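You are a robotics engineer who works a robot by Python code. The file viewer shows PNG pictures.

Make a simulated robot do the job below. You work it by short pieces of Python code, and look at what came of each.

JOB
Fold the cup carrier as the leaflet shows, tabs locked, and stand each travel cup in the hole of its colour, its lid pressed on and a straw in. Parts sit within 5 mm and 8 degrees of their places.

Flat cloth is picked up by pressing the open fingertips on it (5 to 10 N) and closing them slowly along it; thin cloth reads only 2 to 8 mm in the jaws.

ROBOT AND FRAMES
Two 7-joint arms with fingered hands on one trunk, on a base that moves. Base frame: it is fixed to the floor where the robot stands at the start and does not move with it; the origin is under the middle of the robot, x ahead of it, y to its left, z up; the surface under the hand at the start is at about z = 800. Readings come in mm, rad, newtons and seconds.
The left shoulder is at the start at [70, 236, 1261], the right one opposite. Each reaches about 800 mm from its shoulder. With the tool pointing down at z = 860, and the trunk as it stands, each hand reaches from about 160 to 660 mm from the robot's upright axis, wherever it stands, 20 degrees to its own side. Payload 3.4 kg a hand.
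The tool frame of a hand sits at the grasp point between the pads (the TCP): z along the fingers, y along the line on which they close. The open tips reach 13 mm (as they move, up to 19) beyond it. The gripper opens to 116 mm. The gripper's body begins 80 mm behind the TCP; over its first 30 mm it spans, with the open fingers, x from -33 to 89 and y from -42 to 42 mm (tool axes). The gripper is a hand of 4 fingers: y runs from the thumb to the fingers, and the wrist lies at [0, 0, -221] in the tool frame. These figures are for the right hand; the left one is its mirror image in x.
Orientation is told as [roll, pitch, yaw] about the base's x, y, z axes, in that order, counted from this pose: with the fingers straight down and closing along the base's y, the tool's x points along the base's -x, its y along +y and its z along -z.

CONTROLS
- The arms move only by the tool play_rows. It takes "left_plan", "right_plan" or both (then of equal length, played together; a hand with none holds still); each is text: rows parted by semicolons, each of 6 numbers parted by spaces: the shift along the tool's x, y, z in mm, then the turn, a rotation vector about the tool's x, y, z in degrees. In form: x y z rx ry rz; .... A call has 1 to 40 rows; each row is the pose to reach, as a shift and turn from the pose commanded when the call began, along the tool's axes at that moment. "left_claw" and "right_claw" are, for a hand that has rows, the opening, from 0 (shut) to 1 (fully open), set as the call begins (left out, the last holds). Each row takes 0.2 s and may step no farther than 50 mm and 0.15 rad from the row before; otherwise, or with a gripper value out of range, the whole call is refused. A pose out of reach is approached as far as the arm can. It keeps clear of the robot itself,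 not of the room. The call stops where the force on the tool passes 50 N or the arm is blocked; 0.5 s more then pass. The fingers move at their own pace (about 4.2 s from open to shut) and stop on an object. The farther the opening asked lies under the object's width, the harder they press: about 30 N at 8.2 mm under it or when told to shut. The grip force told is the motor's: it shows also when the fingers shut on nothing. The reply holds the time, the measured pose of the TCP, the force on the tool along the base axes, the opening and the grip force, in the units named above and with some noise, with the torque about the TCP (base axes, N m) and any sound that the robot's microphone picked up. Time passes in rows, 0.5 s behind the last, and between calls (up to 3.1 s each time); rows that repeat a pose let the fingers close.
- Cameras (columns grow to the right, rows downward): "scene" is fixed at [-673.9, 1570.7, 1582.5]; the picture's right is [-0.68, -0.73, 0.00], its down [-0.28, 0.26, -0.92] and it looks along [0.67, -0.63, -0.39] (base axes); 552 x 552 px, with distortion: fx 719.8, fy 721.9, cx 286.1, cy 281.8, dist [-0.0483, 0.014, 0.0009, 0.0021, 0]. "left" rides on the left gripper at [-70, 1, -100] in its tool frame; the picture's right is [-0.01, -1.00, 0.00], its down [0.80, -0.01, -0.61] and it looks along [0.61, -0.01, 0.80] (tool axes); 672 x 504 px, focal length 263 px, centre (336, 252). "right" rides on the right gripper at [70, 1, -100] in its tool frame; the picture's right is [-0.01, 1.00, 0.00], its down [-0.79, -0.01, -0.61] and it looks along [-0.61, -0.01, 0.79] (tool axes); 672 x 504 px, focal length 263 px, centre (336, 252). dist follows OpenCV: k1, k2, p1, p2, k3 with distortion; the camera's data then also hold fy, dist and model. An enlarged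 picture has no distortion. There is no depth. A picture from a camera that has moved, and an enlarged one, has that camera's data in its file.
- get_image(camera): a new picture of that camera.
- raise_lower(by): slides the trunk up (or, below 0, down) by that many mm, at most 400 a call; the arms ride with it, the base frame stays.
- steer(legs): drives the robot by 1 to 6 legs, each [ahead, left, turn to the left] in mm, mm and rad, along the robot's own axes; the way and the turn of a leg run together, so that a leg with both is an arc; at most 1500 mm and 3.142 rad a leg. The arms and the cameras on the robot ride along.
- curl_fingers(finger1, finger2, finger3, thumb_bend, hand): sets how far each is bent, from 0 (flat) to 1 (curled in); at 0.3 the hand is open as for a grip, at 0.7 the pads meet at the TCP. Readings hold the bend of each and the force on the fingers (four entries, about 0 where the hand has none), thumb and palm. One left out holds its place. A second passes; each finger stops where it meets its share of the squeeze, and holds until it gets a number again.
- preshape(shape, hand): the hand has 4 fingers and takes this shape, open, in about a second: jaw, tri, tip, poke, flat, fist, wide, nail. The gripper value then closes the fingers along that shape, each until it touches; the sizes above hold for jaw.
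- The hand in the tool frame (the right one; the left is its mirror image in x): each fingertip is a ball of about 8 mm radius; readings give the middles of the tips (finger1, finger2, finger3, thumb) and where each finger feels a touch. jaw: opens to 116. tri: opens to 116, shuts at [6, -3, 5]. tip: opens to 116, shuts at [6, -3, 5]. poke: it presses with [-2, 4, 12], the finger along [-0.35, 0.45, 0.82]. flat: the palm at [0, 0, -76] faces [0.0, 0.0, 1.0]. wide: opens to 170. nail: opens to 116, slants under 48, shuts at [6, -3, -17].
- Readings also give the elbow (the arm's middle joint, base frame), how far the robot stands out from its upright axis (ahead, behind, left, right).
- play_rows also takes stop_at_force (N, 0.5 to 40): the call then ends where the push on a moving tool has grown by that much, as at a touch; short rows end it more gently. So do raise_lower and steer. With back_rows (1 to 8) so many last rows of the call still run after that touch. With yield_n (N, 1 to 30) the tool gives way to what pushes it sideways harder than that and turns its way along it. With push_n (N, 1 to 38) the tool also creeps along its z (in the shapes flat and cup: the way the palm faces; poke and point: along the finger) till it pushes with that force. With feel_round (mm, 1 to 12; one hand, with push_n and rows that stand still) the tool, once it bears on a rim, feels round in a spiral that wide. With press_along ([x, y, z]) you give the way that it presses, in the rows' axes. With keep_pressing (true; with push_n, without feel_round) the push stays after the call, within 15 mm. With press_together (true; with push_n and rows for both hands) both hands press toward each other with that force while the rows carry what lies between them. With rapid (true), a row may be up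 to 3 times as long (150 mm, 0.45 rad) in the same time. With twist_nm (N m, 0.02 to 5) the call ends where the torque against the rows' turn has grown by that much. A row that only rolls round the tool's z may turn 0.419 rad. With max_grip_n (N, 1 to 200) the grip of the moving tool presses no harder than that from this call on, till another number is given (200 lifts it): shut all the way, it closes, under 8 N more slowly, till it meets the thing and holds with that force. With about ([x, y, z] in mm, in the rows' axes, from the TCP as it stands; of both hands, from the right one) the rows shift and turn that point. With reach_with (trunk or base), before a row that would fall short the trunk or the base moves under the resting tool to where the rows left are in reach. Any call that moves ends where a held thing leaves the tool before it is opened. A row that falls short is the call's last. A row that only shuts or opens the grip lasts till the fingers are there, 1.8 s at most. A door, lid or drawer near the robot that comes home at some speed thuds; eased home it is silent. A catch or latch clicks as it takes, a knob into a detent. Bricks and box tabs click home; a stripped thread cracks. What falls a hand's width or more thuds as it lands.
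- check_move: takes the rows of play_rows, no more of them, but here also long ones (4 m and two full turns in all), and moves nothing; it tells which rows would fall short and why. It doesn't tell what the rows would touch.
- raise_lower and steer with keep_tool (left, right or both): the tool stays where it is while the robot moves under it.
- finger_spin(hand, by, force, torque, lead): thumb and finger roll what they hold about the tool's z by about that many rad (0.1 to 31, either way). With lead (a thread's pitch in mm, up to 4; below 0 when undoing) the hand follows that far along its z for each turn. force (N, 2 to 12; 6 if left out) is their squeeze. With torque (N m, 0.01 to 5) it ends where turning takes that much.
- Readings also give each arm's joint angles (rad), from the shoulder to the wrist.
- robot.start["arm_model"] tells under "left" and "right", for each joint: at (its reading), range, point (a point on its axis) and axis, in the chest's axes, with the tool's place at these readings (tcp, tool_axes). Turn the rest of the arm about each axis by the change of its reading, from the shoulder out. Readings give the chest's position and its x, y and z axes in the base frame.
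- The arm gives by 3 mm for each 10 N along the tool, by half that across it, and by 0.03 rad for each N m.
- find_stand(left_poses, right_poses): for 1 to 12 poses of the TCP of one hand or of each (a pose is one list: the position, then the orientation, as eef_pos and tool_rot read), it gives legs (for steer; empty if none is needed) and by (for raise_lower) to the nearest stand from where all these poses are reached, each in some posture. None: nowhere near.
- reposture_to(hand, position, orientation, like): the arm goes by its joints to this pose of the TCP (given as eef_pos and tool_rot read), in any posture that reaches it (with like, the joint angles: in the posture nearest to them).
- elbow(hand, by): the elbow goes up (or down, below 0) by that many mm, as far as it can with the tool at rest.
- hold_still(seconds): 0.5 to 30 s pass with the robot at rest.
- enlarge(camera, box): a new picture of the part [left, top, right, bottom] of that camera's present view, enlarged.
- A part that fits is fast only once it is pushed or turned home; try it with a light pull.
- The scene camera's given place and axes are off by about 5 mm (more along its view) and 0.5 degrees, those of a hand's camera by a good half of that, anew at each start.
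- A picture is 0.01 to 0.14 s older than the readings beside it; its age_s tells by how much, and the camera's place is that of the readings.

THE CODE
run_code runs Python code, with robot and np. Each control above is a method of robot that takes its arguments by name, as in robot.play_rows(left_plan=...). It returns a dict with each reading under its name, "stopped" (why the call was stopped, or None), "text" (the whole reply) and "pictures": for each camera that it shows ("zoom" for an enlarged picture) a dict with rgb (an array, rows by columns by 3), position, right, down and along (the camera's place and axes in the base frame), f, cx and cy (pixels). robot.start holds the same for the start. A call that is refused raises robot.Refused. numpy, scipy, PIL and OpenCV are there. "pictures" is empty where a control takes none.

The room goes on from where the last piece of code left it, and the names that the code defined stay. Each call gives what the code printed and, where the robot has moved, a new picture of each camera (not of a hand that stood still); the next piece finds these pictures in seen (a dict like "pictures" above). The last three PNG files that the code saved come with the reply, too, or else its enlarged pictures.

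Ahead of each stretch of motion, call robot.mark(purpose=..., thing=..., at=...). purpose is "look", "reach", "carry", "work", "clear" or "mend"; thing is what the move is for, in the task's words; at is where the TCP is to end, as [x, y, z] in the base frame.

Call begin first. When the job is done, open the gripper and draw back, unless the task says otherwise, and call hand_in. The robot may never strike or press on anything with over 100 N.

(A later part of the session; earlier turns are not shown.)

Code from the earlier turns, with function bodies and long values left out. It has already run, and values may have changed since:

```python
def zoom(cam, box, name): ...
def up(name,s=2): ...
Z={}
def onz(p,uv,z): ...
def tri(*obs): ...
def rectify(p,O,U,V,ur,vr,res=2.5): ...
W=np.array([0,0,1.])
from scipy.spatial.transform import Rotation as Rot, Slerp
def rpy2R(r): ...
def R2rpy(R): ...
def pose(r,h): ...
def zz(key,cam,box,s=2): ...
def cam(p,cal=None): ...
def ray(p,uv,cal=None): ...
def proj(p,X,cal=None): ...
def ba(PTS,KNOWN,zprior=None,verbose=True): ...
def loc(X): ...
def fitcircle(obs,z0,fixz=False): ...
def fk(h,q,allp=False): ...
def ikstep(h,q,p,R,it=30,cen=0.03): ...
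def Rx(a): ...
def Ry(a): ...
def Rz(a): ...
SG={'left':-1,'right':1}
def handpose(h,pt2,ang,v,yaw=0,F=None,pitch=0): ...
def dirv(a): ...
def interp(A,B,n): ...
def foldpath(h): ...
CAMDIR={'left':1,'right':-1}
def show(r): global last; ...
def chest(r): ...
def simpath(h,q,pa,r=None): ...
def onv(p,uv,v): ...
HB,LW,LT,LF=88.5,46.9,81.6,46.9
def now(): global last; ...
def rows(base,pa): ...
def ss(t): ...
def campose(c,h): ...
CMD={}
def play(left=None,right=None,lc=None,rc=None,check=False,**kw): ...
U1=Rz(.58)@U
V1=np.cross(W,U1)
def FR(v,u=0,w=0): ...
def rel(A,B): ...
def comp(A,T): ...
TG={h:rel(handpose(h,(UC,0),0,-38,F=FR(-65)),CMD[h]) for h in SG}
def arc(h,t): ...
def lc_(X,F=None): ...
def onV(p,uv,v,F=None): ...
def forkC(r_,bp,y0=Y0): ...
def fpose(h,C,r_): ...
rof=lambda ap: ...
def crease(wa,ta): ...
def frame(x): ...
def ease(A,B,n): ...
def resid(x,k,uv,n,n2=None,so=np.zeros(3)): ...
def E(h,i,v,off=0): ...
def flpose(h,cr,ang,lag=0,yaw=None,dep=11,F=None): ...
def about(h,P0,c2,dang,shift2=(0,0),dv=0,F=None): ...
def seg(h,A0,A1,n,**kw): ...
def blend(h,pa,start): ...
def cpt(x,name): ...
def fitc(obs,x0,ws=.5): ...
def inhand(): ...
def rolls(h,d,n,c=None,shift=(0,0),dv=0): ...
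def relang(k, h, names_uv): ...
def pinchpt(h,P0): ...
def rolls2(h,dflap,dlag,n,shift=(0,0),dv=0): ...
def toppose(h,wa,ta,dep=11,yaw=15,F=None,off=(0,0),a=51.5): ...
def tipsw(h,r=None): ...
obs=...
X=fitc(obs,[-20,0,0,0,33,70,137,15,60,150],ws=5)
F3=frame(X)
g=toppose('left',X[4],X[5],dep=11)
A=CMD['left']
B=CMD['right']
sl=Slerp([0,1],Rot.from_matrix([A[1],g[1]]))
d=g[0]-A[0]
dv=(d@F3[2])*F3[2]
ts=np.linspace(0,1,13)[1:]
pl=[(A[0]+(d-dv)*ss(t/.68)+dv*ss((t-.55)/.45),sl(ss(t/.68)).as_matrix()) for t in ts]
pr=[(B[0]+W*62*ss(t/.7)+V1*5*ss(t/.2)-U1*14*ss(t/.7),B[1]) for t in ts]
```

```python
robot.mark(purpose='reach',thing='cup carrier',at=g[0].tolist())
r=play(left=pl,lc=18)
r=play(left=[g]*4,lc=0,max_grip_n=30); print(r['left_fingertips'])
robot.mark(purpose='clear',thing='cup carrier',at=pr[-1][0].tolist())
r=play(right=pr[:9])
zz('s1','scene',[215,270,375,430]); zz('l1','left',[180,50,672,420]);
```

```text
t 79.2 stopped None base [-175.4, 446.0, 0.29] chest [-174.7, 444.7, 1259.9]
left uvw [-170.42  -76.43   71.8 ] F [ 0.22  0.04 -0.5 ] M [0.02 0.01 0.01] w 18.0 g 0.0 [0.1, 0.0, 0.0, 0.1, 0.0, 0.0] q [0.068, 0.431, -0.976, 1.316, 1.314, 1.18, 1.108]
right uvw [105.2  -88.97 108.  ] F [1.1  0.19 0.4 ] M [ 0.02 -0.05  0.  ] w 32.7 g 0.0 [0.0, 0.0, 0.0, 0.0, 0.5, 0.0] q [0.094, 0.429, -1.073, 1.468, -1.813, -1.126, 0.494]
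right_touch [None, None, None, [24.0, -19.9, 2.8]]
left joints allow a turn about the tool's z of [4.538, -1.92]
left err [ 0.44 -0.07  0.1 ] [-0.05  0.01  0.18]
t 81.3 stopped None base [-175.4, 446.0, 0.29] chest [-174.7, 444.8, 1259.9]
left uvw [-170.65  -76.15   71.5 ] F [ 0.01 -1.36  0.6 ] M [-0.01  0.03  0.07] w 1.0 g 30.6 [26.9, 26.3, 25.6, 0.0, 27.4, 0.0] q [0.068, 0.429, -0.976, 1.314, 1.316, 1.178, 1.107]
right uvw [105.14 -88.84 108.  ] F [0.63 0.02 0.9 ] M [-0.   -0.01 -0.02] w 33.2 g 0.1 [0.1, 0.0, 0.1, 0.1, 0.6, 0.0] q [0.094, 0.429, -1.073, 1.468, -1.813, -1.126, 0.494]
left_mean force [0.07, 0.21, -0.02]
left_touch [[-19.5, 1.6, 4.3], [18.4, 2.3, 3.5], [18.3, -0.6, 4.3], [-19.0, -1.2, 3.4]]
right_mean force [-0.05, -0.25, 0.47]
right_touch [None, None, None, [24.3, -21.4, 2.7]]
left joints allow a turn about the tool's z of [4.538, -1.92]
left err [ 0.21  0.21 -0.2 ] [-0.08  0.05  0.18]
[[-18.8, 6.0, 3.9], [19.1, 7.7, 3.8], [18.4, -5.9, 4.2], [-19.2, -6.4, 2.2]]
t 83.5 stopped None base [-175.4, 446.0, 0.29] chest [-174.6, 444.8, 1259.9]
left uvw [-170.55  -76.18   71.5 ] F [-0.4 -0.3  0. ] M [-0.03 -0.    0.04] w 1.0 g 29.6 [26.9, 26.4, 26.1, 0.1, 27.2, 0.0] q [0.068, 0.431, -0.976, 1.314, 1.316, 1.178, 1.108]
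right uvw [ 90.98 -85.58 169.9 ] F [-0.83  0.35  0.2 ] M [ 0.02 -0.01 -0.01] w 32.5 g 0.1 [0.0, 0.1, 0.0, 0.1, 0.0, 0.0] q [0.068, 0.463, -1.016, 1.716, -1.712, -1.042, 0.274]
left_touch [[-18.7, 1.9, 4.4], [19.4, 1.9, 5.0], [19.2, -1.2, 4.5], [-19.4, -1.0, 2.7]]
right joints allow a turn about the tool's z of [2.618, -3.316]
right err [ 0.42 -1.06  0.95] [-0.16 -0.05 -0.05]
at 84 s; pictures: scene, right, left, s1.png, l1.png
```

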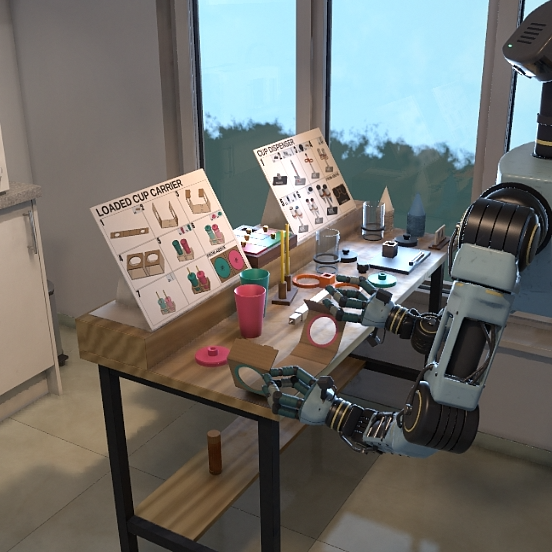

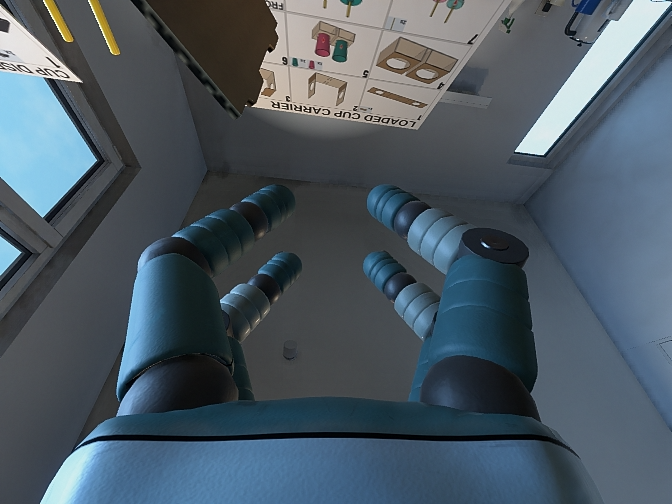

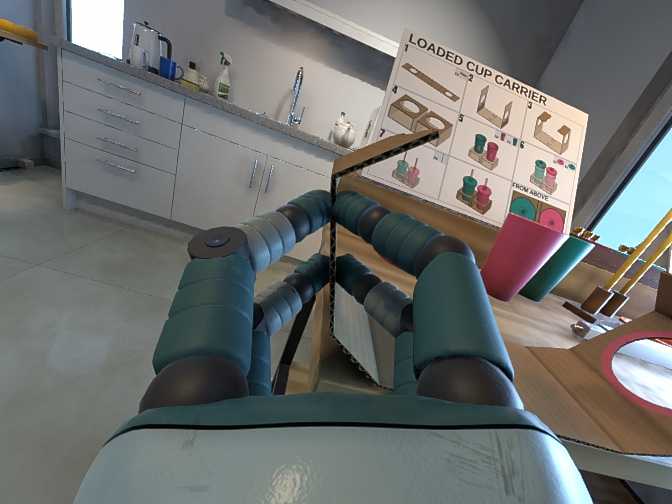

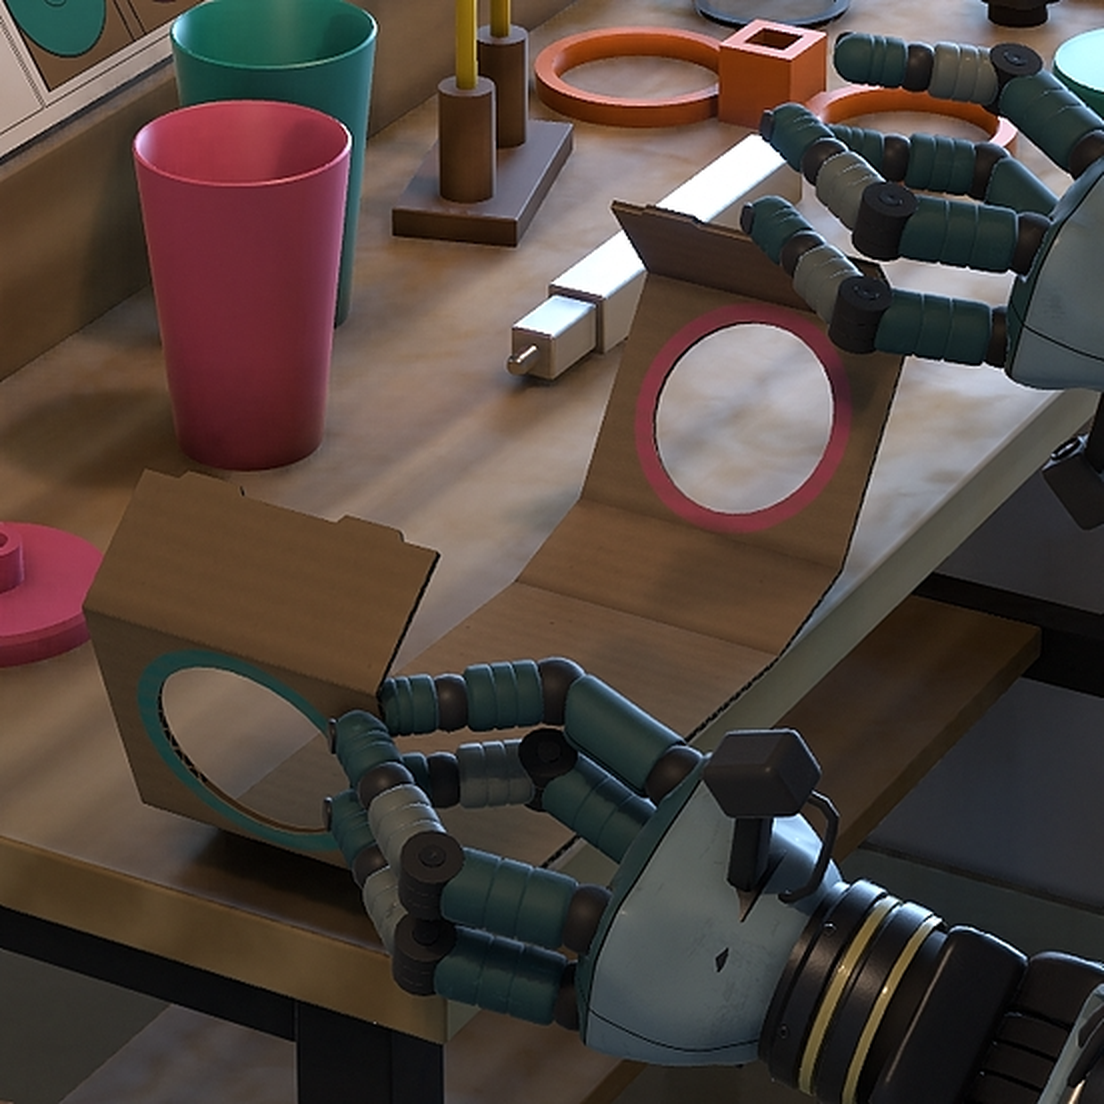

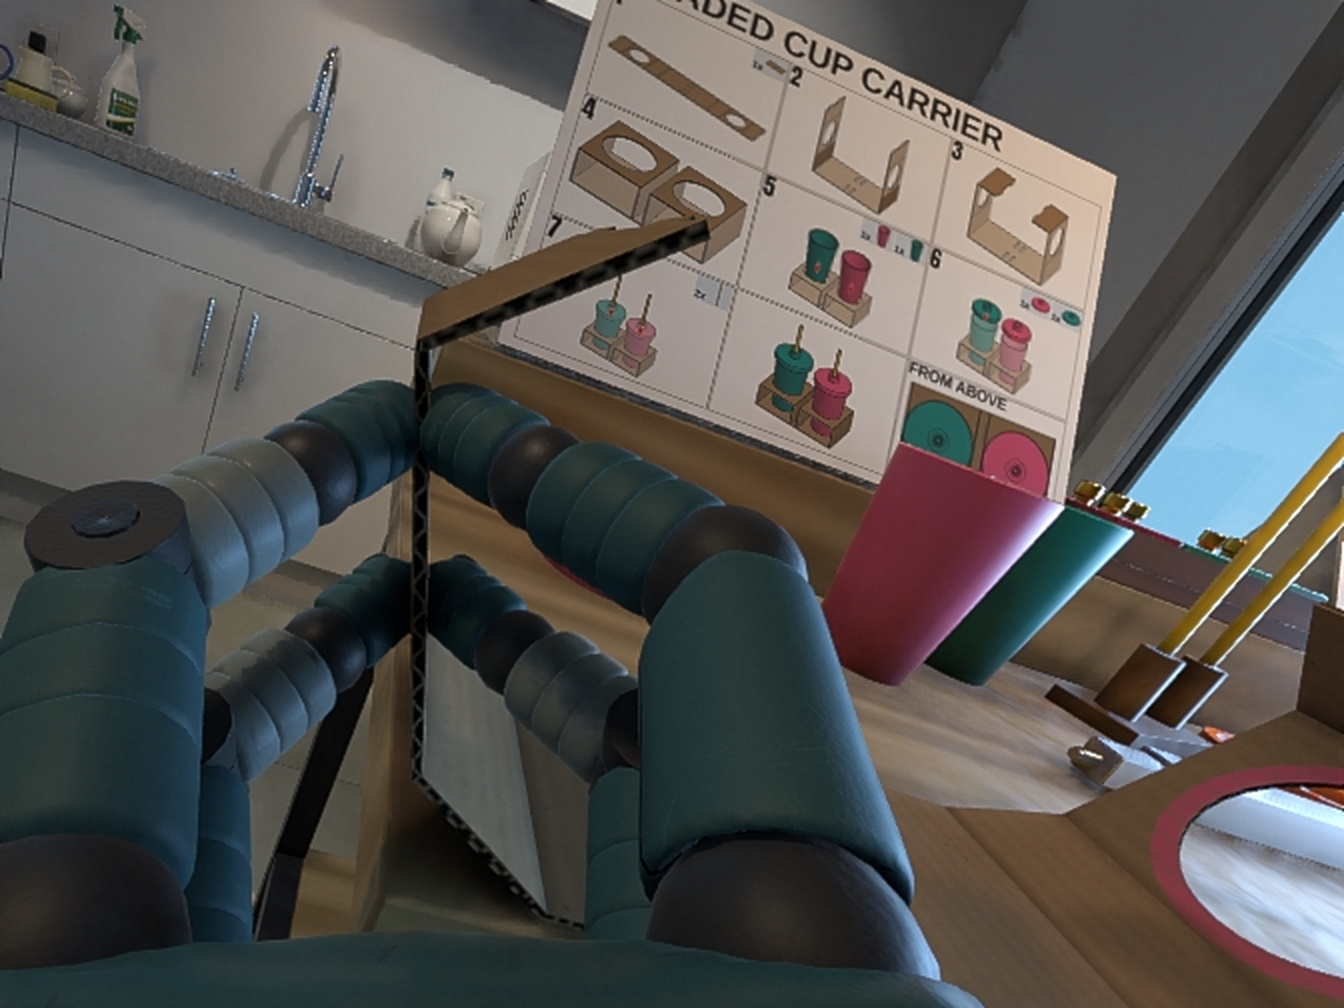

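```python
c=dict(seen['right']);c['cam']='right';Z['r1']=c
c=dict(seen['left']);c['cam']='left';Z['l2']=c
obs=[('s1',(142,802),('l',1,50,-1.4)),('s1',(83,605),('l',2,50,-1.4)),('s1',(146,469),('l',3,50,-1.4)),('s1',(439,553),('l',3,-50)),('s1',(380,693),('l',2,-50)),('s1',(579,497),('r',1,50,1.4)),('s1',(516,580),('r',0,50,1.4)),('s1',(646,271),('r',2,50,1.4)),('s1',(612,203),('r',3,50)),('s1',(841,570),('r',1,-50)),('s1',(779,657),('r',0,-50)),
('l1',(708,228),('l',3,-50)),('l1',(423,346),('l',2,-50)),('l1',(417,778),('l',1,-50)),('l1',(544,918),('l',0,-50)),('l1',(944,806),('r',0,50,1.4)),('l1',(1063,814),('r',1,50,1.4)),('l1',(1296,710),('r',2,50,1.4)),('l1',(1307,607),('r',3,50)),('l2',(637,454),('r',0,-50)),
('r1',(237,116),('r',3,-50)),('r1',(137,2),*E('r',3,-50))]
X=fitc(obs,[-26,0,0,-1,33,70,137,15,55,125],ws=5)
for h in 'lr':
    for v in (-50,): print(h,v,[lc_(cpt(X,(h,i,v))).round(0).tolist() for i in range(4)])
def ontop(h):
    p,R=CMD[h];k=cpt(X,(h[0],1,-50));e=(cpt(X,(h[0],2,-50))-k)/LT;vv=cpt(X,(h[0],1,-49))-k;n=np.cross(e,vv)*SG[h]
    for xx in (-19,19):
        b=p+R@np.array([xx,0,4])-k; print(h,'a',round(b@e,1),'depth',round(b@vv,1),'n',round(b@n,1))
ontop('left')
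```

```text
pose [-26.49  -1.97   1.51  -1.36] tilt [-0.52 -0.39] L [ 35.28  71.79 140.62] rel [36.51 68.83] R [ 11.24  55.67 128.48] rel [44.43 72.81] so [-0.67 -1.36 -0.32]
sd [0.43 0.42 0.39 0.09 1.12 0.45 0.82 0.73 0.57 0.71 0.26 0.16]
res [0.85 1.14 0.25 0.91 1.02 1.14 1.06 0.18 2.33 1.19 1.42 0.45 0.88 0.29 0.86 1.42 1.08 0.74 1.38 5.26 0.95 1.12]
l -50 [[-116.0, -50.0, 1.0], [-155.0, -49.0, 28.0], [-181.0, -48.0, 105.0], [-147.0, -48.0, 133.0]]
r -50 [[61.0, -54.0, 3.0], [107.0, -55.0, 12.0], [152.0, -56.0, 80.0], [124.0, -55.0, 114.0]]
left a 67.7 depth 6.2 n -1.1
left a 31.1 depth 16.3 n -0.9
at 84 s; pictures: none, as the robot has not moved
```

```python
F3=frame(X); XX=X.copy()
k=lc_(cpt(X,('r',1,-50)),F3); ta=X[8]-X[10]
g=handpose('right',np.array([k[0],k[2]-.8])+50.5*dirv(ta),ta,-50+11,15,F=F3)
A=CMD['right'];sl=Slerp([0,1],Rot.from_matrix([A[1],g[1]]));d=g[0]-A[0];Vv=F3[2];dv=d@Vv; back=dv-37
ts=np.linspace(0,1,16)[1:]
pr=[(A[0]+(d-dv*Vv)*ss((t-.1)/.66)+Vv*(back*ss(t/.27)+37*ss((t-.68)/.32)),sl(ss((t-.1)/.66)).as_matrix()) for t in ts]
ck=play(right=pr,check=True)
if ck['text'].startswith('every'):
    robot.mark(purpose='reach',thing='cup carrier',at=g[0].tolist())
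    r=play(right=pr,rc=20)
zz('s1','scene',[215,270,375,430])
```

```text
every row is in reach
right fingertips at the last pose, as now bent (base frame): [[328.0, 486.0, 852.0], [325.0, 465.0, 883.0], [335.0, 426.0, 856.0], [339.0, 449.0, 826.0]]
t 87.0 stopped None base [-175.4, 446.0, 0.29] chest [-174.6, 444.9, 1259.9]
left uvw [-170.65  -76.15   71.4 ] F [-0.7  0.1 -0.2] M [-0.03  0.01  0.04] w 1.0 g 29.6 [28.0, 26.4, 26.3, 0.0, 28.0, 0.0] q [0.068, 0.431, -0.976, 1.316, 1.316, 1.178, 1.108]
right uvw [131.89 -82.7   51.7 ] F [-0.6   0.07  0.  ] M [-0.   -0.01  0.  ] w 20.5 g 0.0 [0.0, 0.1, 0.1, 0.0, 0.1, 0.0] q [0.126, 0.26, -1.063, 1.154, -1.761, -1.286, 1.295]
left_touch [[-19.3, 2.0, 4.7], [19.0, 2.3, 3.9], [19.2, -0.3, 4.7], [-18.2, -1.0, 3.0]]
right joints allow a turn about the tool's z of [1.571, -4.363]
right err [-2.5  -0.43  0.91] [ 0.01 -0.09  0.16]
at 87 s; pictures: scene, right, s1.png
```

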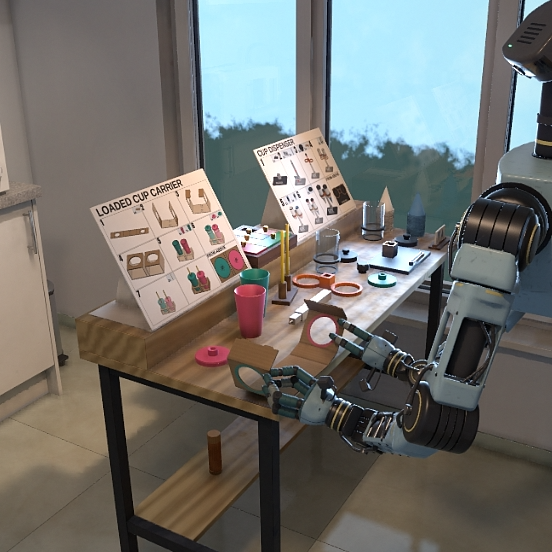

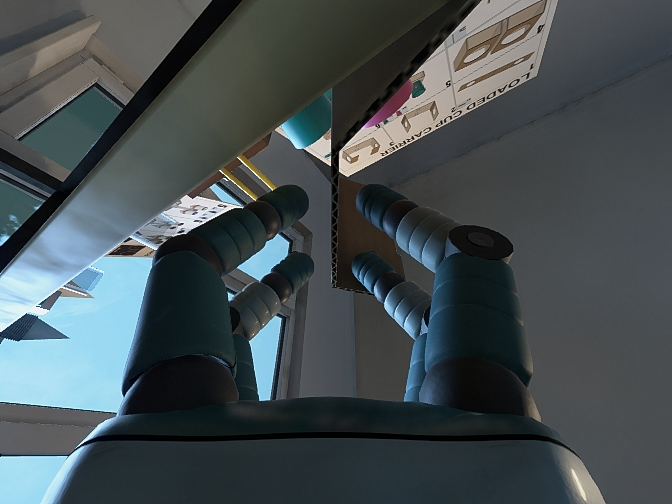

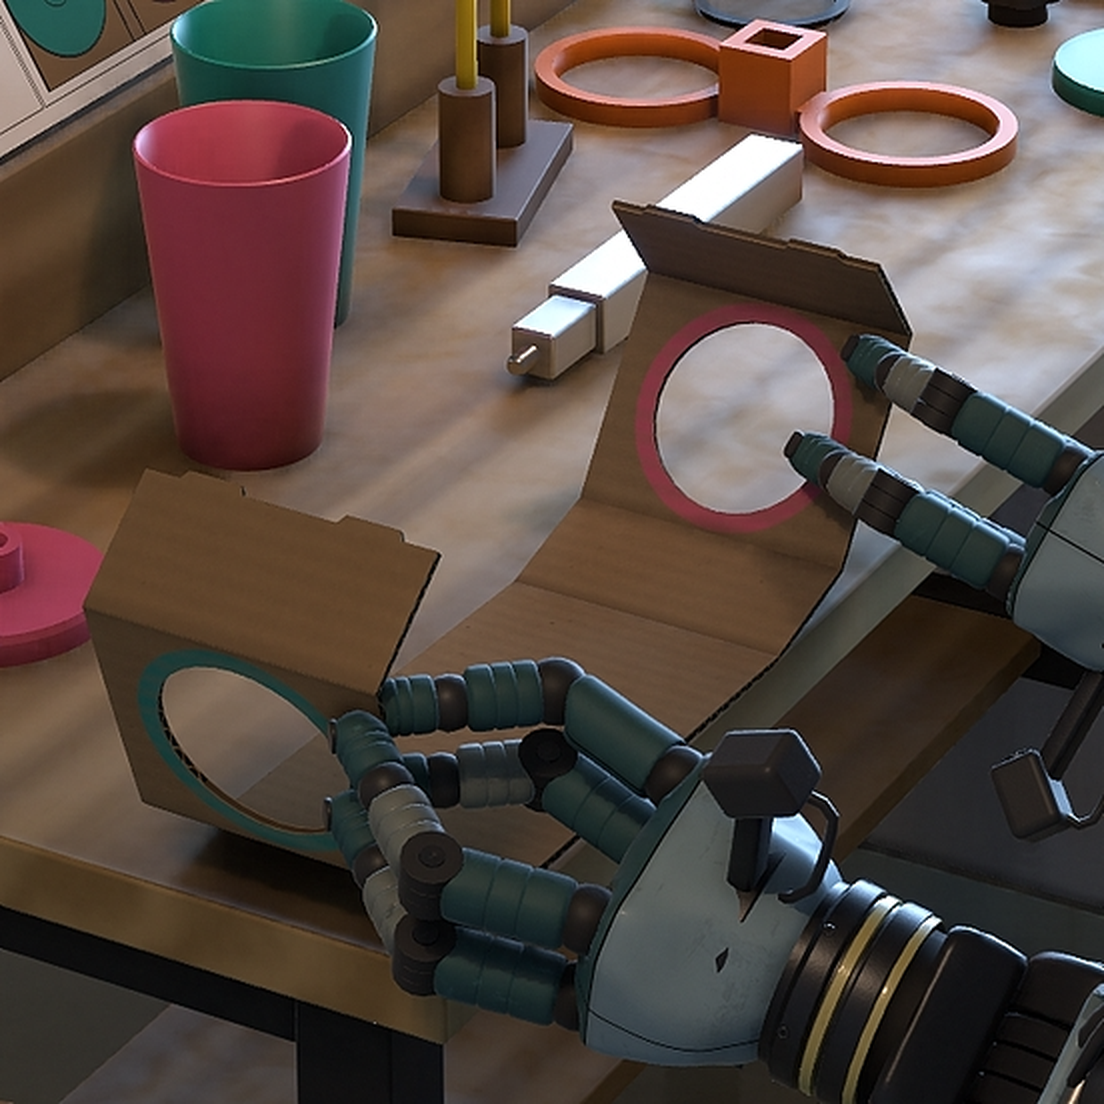

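```python
r=play(right=[g]*4,rc=0,max_grip_n=30); print(r['right_fingertips'])
ST={}
for h in SG:
    k=lc_(cpt(X,(h[0],1,-50)),F3); c=lc_(cpt(X,(h[0],2,-50)),F3); kk=np.array([k[0]*SG[h],k[2]-1.0]); 
    wa=np.degrees(np.arctan2(kk[1],kk[0]-HB)); ta=np.degrees(np.arctan2(c[2]-k[2],(c[0]-k[0])*SG[h])); ST[h]=np.array([wa,ta])
    e=CMD[h][1][:,0]*CAMDIR[h]*SG[h]; ST[h][1]=np.degrees(np.arctan2(e[2],SG[h]*e@F3[1]))
    TG[h]=rel(toppose(h,*ST[h],F=F3),CMD[h]); print(h,ST[h],ta,TG[h][0],np.degrees(Rot.from_matrix(TG[h][1]).as_rotvec()))
BX=np.array([X[0],X[1],0,X[3]])
def fold(tl,tr,n,bx=None,off={'left':(0,0),'right':(0,0)},commit=True,lin=.6):
    global BX,OFF
    bx=BX if bx is None else np.array(bx,float); T={'left':np.array(tl,float),'right':np.array(tr,float)}; pa={}
    for h in SG:
        pa[h]=[comp(toppose(h,*(ST[h]+(T[h]-ST[h])*t),F=frame(BX+(bx-BX)*t),off=OFF[h]+(np.array(off[h])-OFF[h])*t),TG[h]) for t in [lin*t+(1-lin)*ss(t) for t in np.linspace(0,1,n+1)[1:]]]
    if commit:
        ST.update(T); BX=bx; OFF={h:np.array(off[h],float) for h in SG}
    return pa['left'],pa['right']
OFF={h:np.zeros(2) for h in SG}
pl,pr=fold((62,160),(62,160),18,bx=[-5,0,0,0],commit=False)
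ck=play(pl,pr,check=True)
if ck['text'].startswith('every') and min(r['right_finger forces'][:3])>5:
    pl,pr=fold((62,160),(62,160),18,bx=[-5,0,0,0])
    robot.mark(purpose='work',thing='cup carrier',at=pr[-1][0].tolist())
    r=play(pl,pr)
    zz('s1','scene',[215,290,375,450]); zz('l1','left',[250,0,672,400]); zz('r1','right',[250,30,672,400]); 
```

```text
t 88.6 stopped None base [-175.4, 446.0, 0.29] chest [-174.6, 444.9, 1259.9]
left uvw [-170.65  -76.15   71.4 ] F [ 0.06  0.19 -0.1 ] M [-0.08 -0.01 -0.03] w 0.9 g 29.8 [27.9, 27.5, 27.4, 0.0, 27.9, 0.0] q [0.068, 0.431, -0.976, 1.316, 1.316, 1.178, 1.108]
right uvw [132.04 -82.54  51.6 ] F [ 0.95 -1.01  0.4 ] M [ 0.04 -0.01  0.02] w 0.7 g 29.7 [28.7, 26.3, 26.6, 0.1, 28.3, 0.1] q [0.126, 0.26, -1.063, 1.154, -1.761, -1.286, 1.297]
left_mean force [0.14, 0.06, 0.04]
left_touch [[-18.4, 2.5, 4.4], [18.7, 2.0, 3.5], [19.1, -0.9, 4.4], [-19.1, -0.2, 3.4]]
right_mean force [0.23, 0.12, -0.1]
right_touch [[19.2, 1.5, 4.7], [-17.8, -0.2, 4.1], [-19.2, -3.3, 4.1], [17.7, -1.5, 2.8]]
right joints allow a turn about the tool's z of [1.571, -4.363]
right err [-2.34 -0.26  0.81] [ 0.04 -0.11  0.27]
[[18.9, 5.8, 5.5], [-18.9, 3.3, 3.6], [-18.8, -7.6, 3.3], [19.3, -6.0, 2.5]]
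left [34.8  70.89] 71.26604041701965 [1.35 0.39 1.45] [-0.14 -0.05 -0.  ]
right [13.72 56.19] 56.190935811701124 [ 0.55 -0.13 -0.15] [ 0. -0.  0.]
every row is in reach
left fingertips at the last pose, as now bent (base frame): [[279.0, 637.0, 872.0], [278.0, 673.0, 859.0], [279.0, 669.0, 848.0], [279.0, 633.0, 861.0]]
right fingertips at the last pose, as now bent (base frame): [[325.0, 519.0, 848.0], [304.0, 548.0, 863.0], [306.0, 544.0, 874.0], [324.0, 514.0, 859.0]]
t 92.8 stopped None base [-175.4, 446.0, 0.29] chest [-174.7, 444.6, 1260.2]
left uvw [-69.59 -76.21  57.9 ] F [ 0.74 -1.37  0.9 ] M [ 0.03 -0.05 -0.04] w 1.0 g 29.9 [29.3, 27.0, 27.6, 0.0, 28.3, 0.1] q [0.045, 0.375, -0.951, 1.382, 1.196, 0.812, -0.456]
right uvw [ 59.64 -77.32  57.6 ] F [-0.3   1.45 -0.1 ] M [-0.07  0.08 -0.07] w 0.7 g 29.7 [29.7, 26.0, 27.1, 0.1, 28.4, 0.0] q [0.11, 0.377, -1.051, 1.368, -1.857, -0.85, -0.494]
left_touch [[-20.3, 1.8, 3.4], [19.1, 1.8, 4.0], [18.8, -0.9, 3.8], [-19.1, -0.5, 3.1]]
right_touch [[19.1, 0.5, 4.1], [-17.7, -0.6, 4.8], [-18.7, -3.9, 3.8], [17.2, -2.7, 3.7]]
left joints allow a turn about the tool's z of [3.316, -3.491]
right joints allow a turn about the tool's z of [3.491, -2.967]
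left err [-0.36  0.57  0.77] [ 0.04  0.03 -0.23]
right err [ 0.59 -0.09  0.59] [-0.19  0.14 -0.19]
at 93 s; pictures: scene, right, left, s1.png, l1.png, r1.png
```

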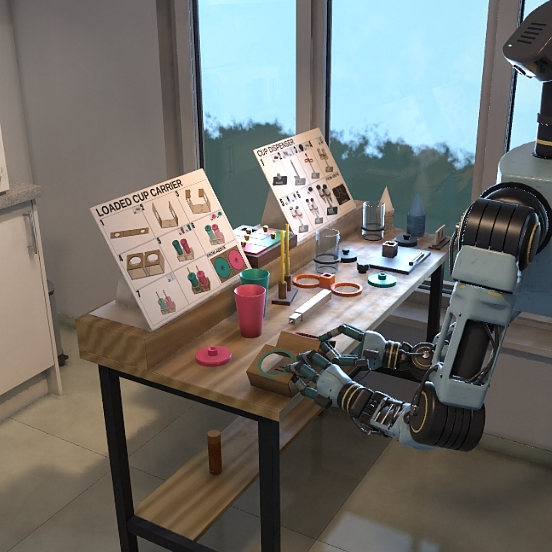

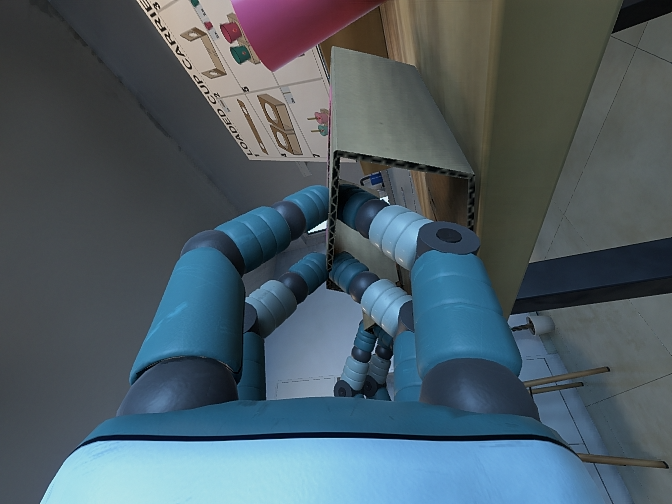

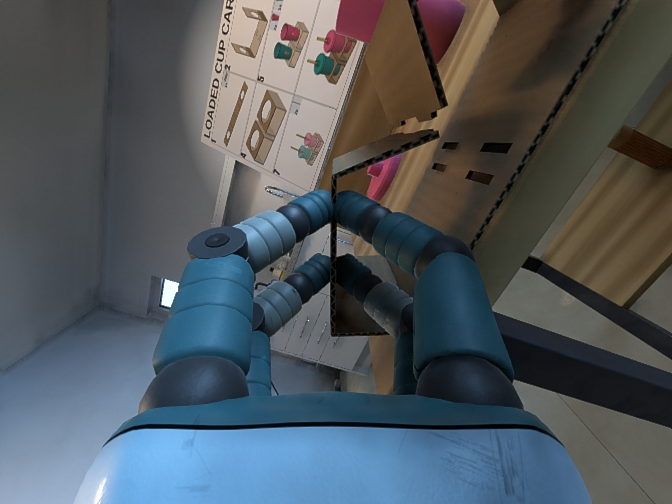

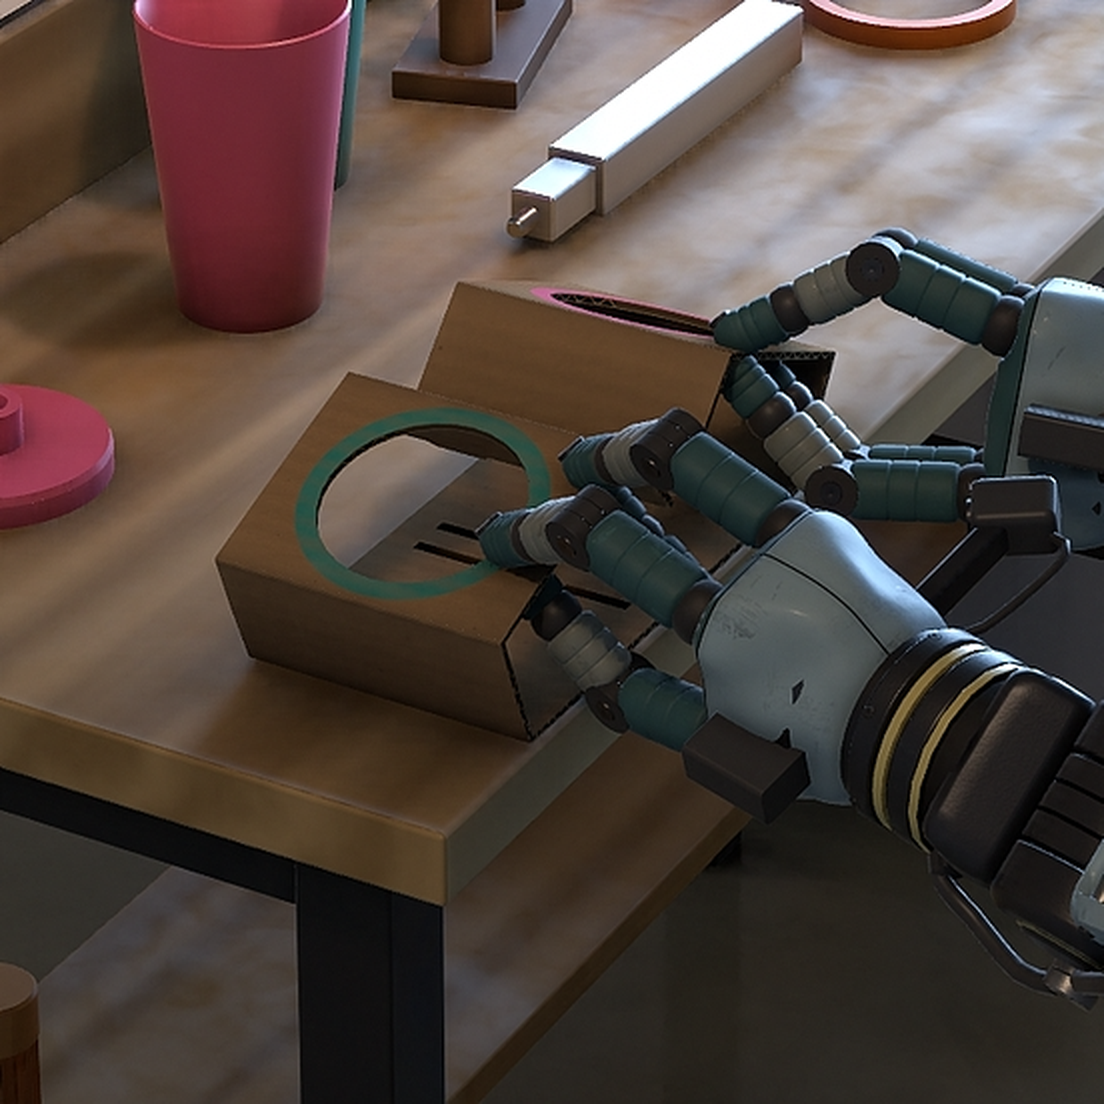

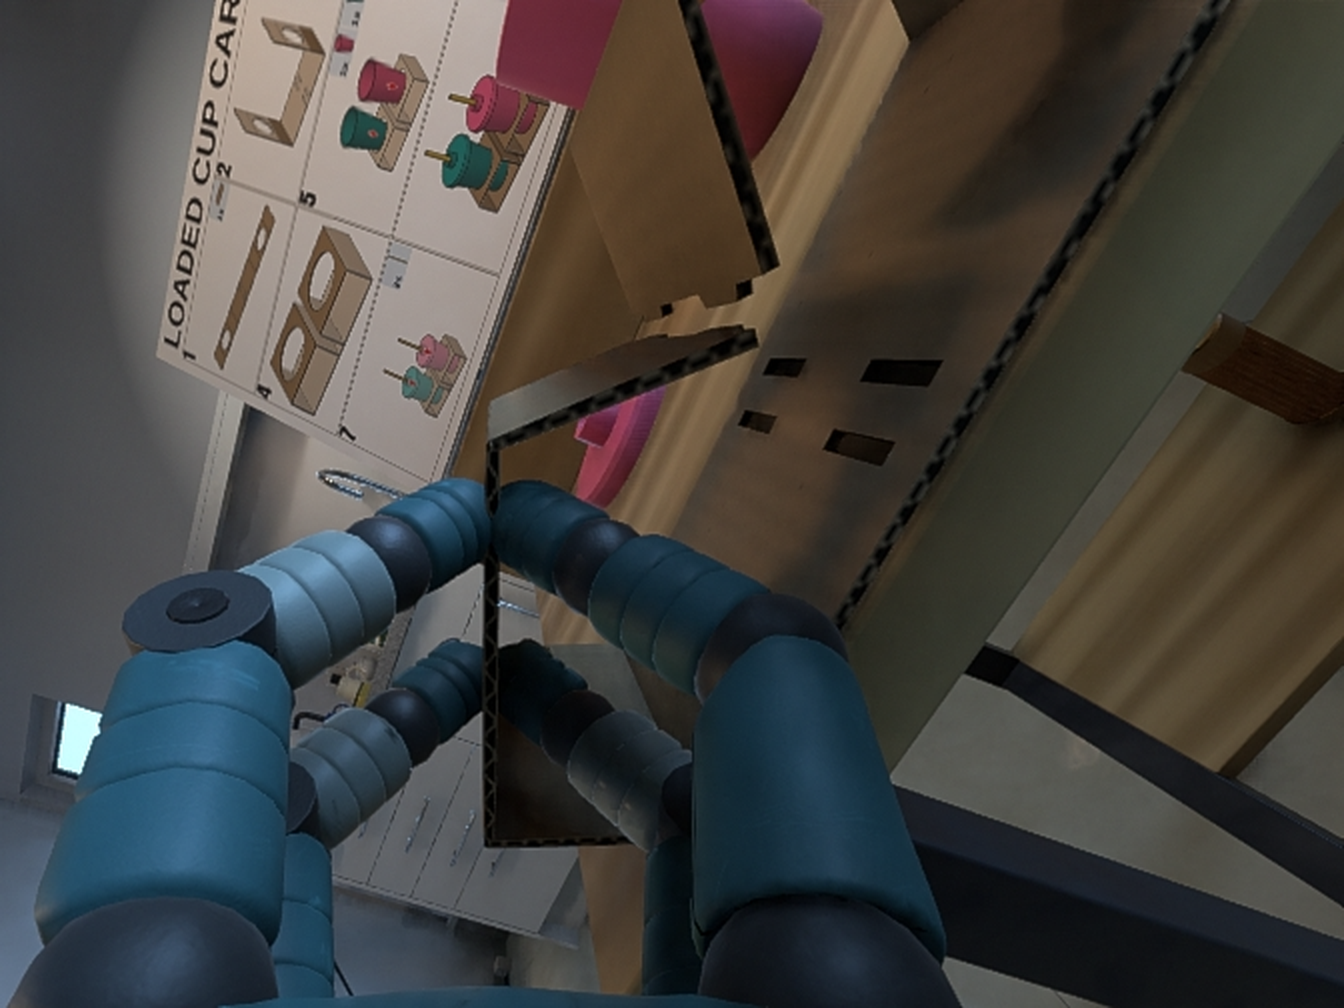

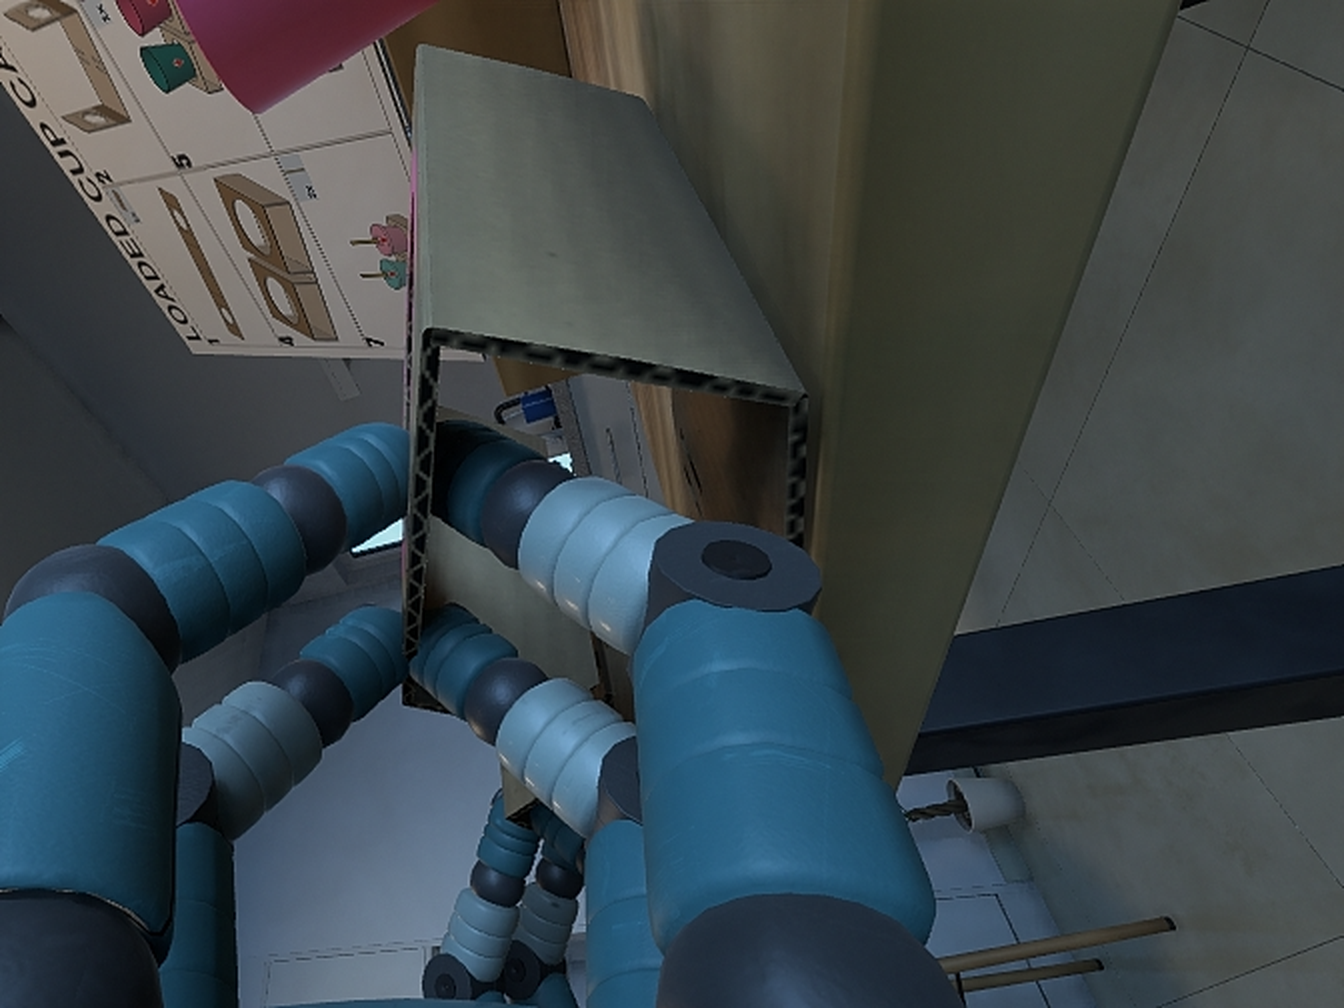

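```python
obs=[('s1',(216,560),('l',1,50,-1.4)),('s1',(248,657),('l',0,50,-1.4)),('s1',(349,373),('l',2,50,-1.4)),('s1',(503,646),('l',1,-50)),('s1',(530,739),('l',0,-50)),('s1',(457,282),('r',2,50,-1.4)),('s1',(833,354),('r',1,-50)),('s1',(733,352),('r',2,-50)),('s1',(417,545),('b',-6.9,39.2)),
('l1',(757,339),('l',3,-50)),('l1',(493,444),('l',2,-50)),('l1',(489,844),('l',1,-50)),('l1',(625,842),*E('l',1,-50)),('l1',(771,270),('r',3,-50)),('l1',(689,5),*E('r',3,-50)),('l1',(910,41),('r',0,50,1.4)),('l1',(936,373),('b',6.9,-39.2)),('l1',(887,451),('b',-6.9,-39.2)),('l1',(743,420),('b',-6.9,39.2)),('l1',(767,367),('b',6.9,39.2)),('l1',(640,320),('r',3,50,-1.4)),('l1',(1040,300),('l',0,-50),('r',0,-50)),
('r1',(432,337),('r',1,-50)),('r1',(798,399),('r',0,-50)),('r1',(409,703),('r',2,-50)),('r1',(419,44),('r',1,50,-1.4)),('r1',(645,98),('r',0,50,-1.4))]
X=fitc(obs,[-5,0,0,0,62,160,228,62,160,233],ws=5)
ontop('left');ontop('right')
def tab(a): return np.array([HB,0])+LW*dirv(a[0])+LT*dirv(a[1])+LF*dirv(a[2])
print(tab(X[4:7]),tab(X[7:10]))
```

```text
pose [-6.78  0.35 -1.4  -0.55] tilt [-0.19  0.46] L [ 67.36 160.77 227.62] rel [93.41 66.85] R [ 59.21 156.75 229.26] rel [97.55 72.5 ] so [-0.93 -0.41 -1.62]
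sd [0.22 0.38 0.23 0.13 0.56 0.32 0.94 0.61 0.23 0.84 0.16 0.15]
res [0.47 0.34 0.39 1.38 0.78 0.3  0.37 1.79 0.23 0.21 0.76 0.72 0.15 1.34 0.33 1.74 1.31 1.55 0.59 0.73 1.54 0.19 1.78 0.62 1.39 0.51 1.45]
left a 67.2 depth 6.6 n -1.8
left a 30.4 depth 16.0 n -1.4
right a 69.6 depth 5.7 n 1.1
right a 33.0 depth 15.8 n -0.7
[-2.1  35.52] [ 6.93 36.96]
at 93 s; pictures: none, as the robot has not moved
```

```python
pl,pr=fold((62,174.5),(62,170),5)
r=play(pl,pr)
zz('l1','left',[310,10,590,220]); zz('r1','right',[250,30,672,400]); 
```

```text
t 94.3 stopped None base [-175.4, 446.0, 0.29] chest [-174.9, 444.6, 1260.2]
left uvw [-66.62 -76.04  43.9 ] F [ 0.19 -1.1   1.6 ] M [ 0.02 -0.01  0.  ] w 1.0 g 29.8 [29.0, 27.6, 27.3, 0.0, 28.4, 0.0] q [0.019, 0.361, -0.904, 1.389, 1.203, 0.726, -0.724]
right uvw [ 56.88 -76.4   48.9 ] F [-0.6   0.07  0.5 ] M [-0.05  0.08 -0.08] w 0.7 g 30.2 [29.8, 25.9, 27.3, 0.1, 28.3, 0.1] q [0.098, 0.372, -1.028, 1.372, -1.836, -0.798, -0.688]
left_touch [[-19.2, 1.4, 4.0], [19.2, 1.7, 3.9], [19.1, -1.0, 3.5], [-18.9, -1.0, 2.8]]
right_touch [[18.9, 1.6, 4.1], [-17.4, -1.1, 4.2], [-19.4, -4.3, 3.9], [18.4, -1.8, 2.8]]
left joints allow a turn about the tool's z of [3.142, -3.665]
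right joints allow a turn about the tool's z of [3.665, -2.793]
left err [-0.23  0.71 -1.12] [ 0.06 -0.15 -0.11]
right err [0.1  0.86 0.24] [-0.22  0.08 -0.31]
at 94 s; pictures: scene, right, left, l1.png, r1.png
```

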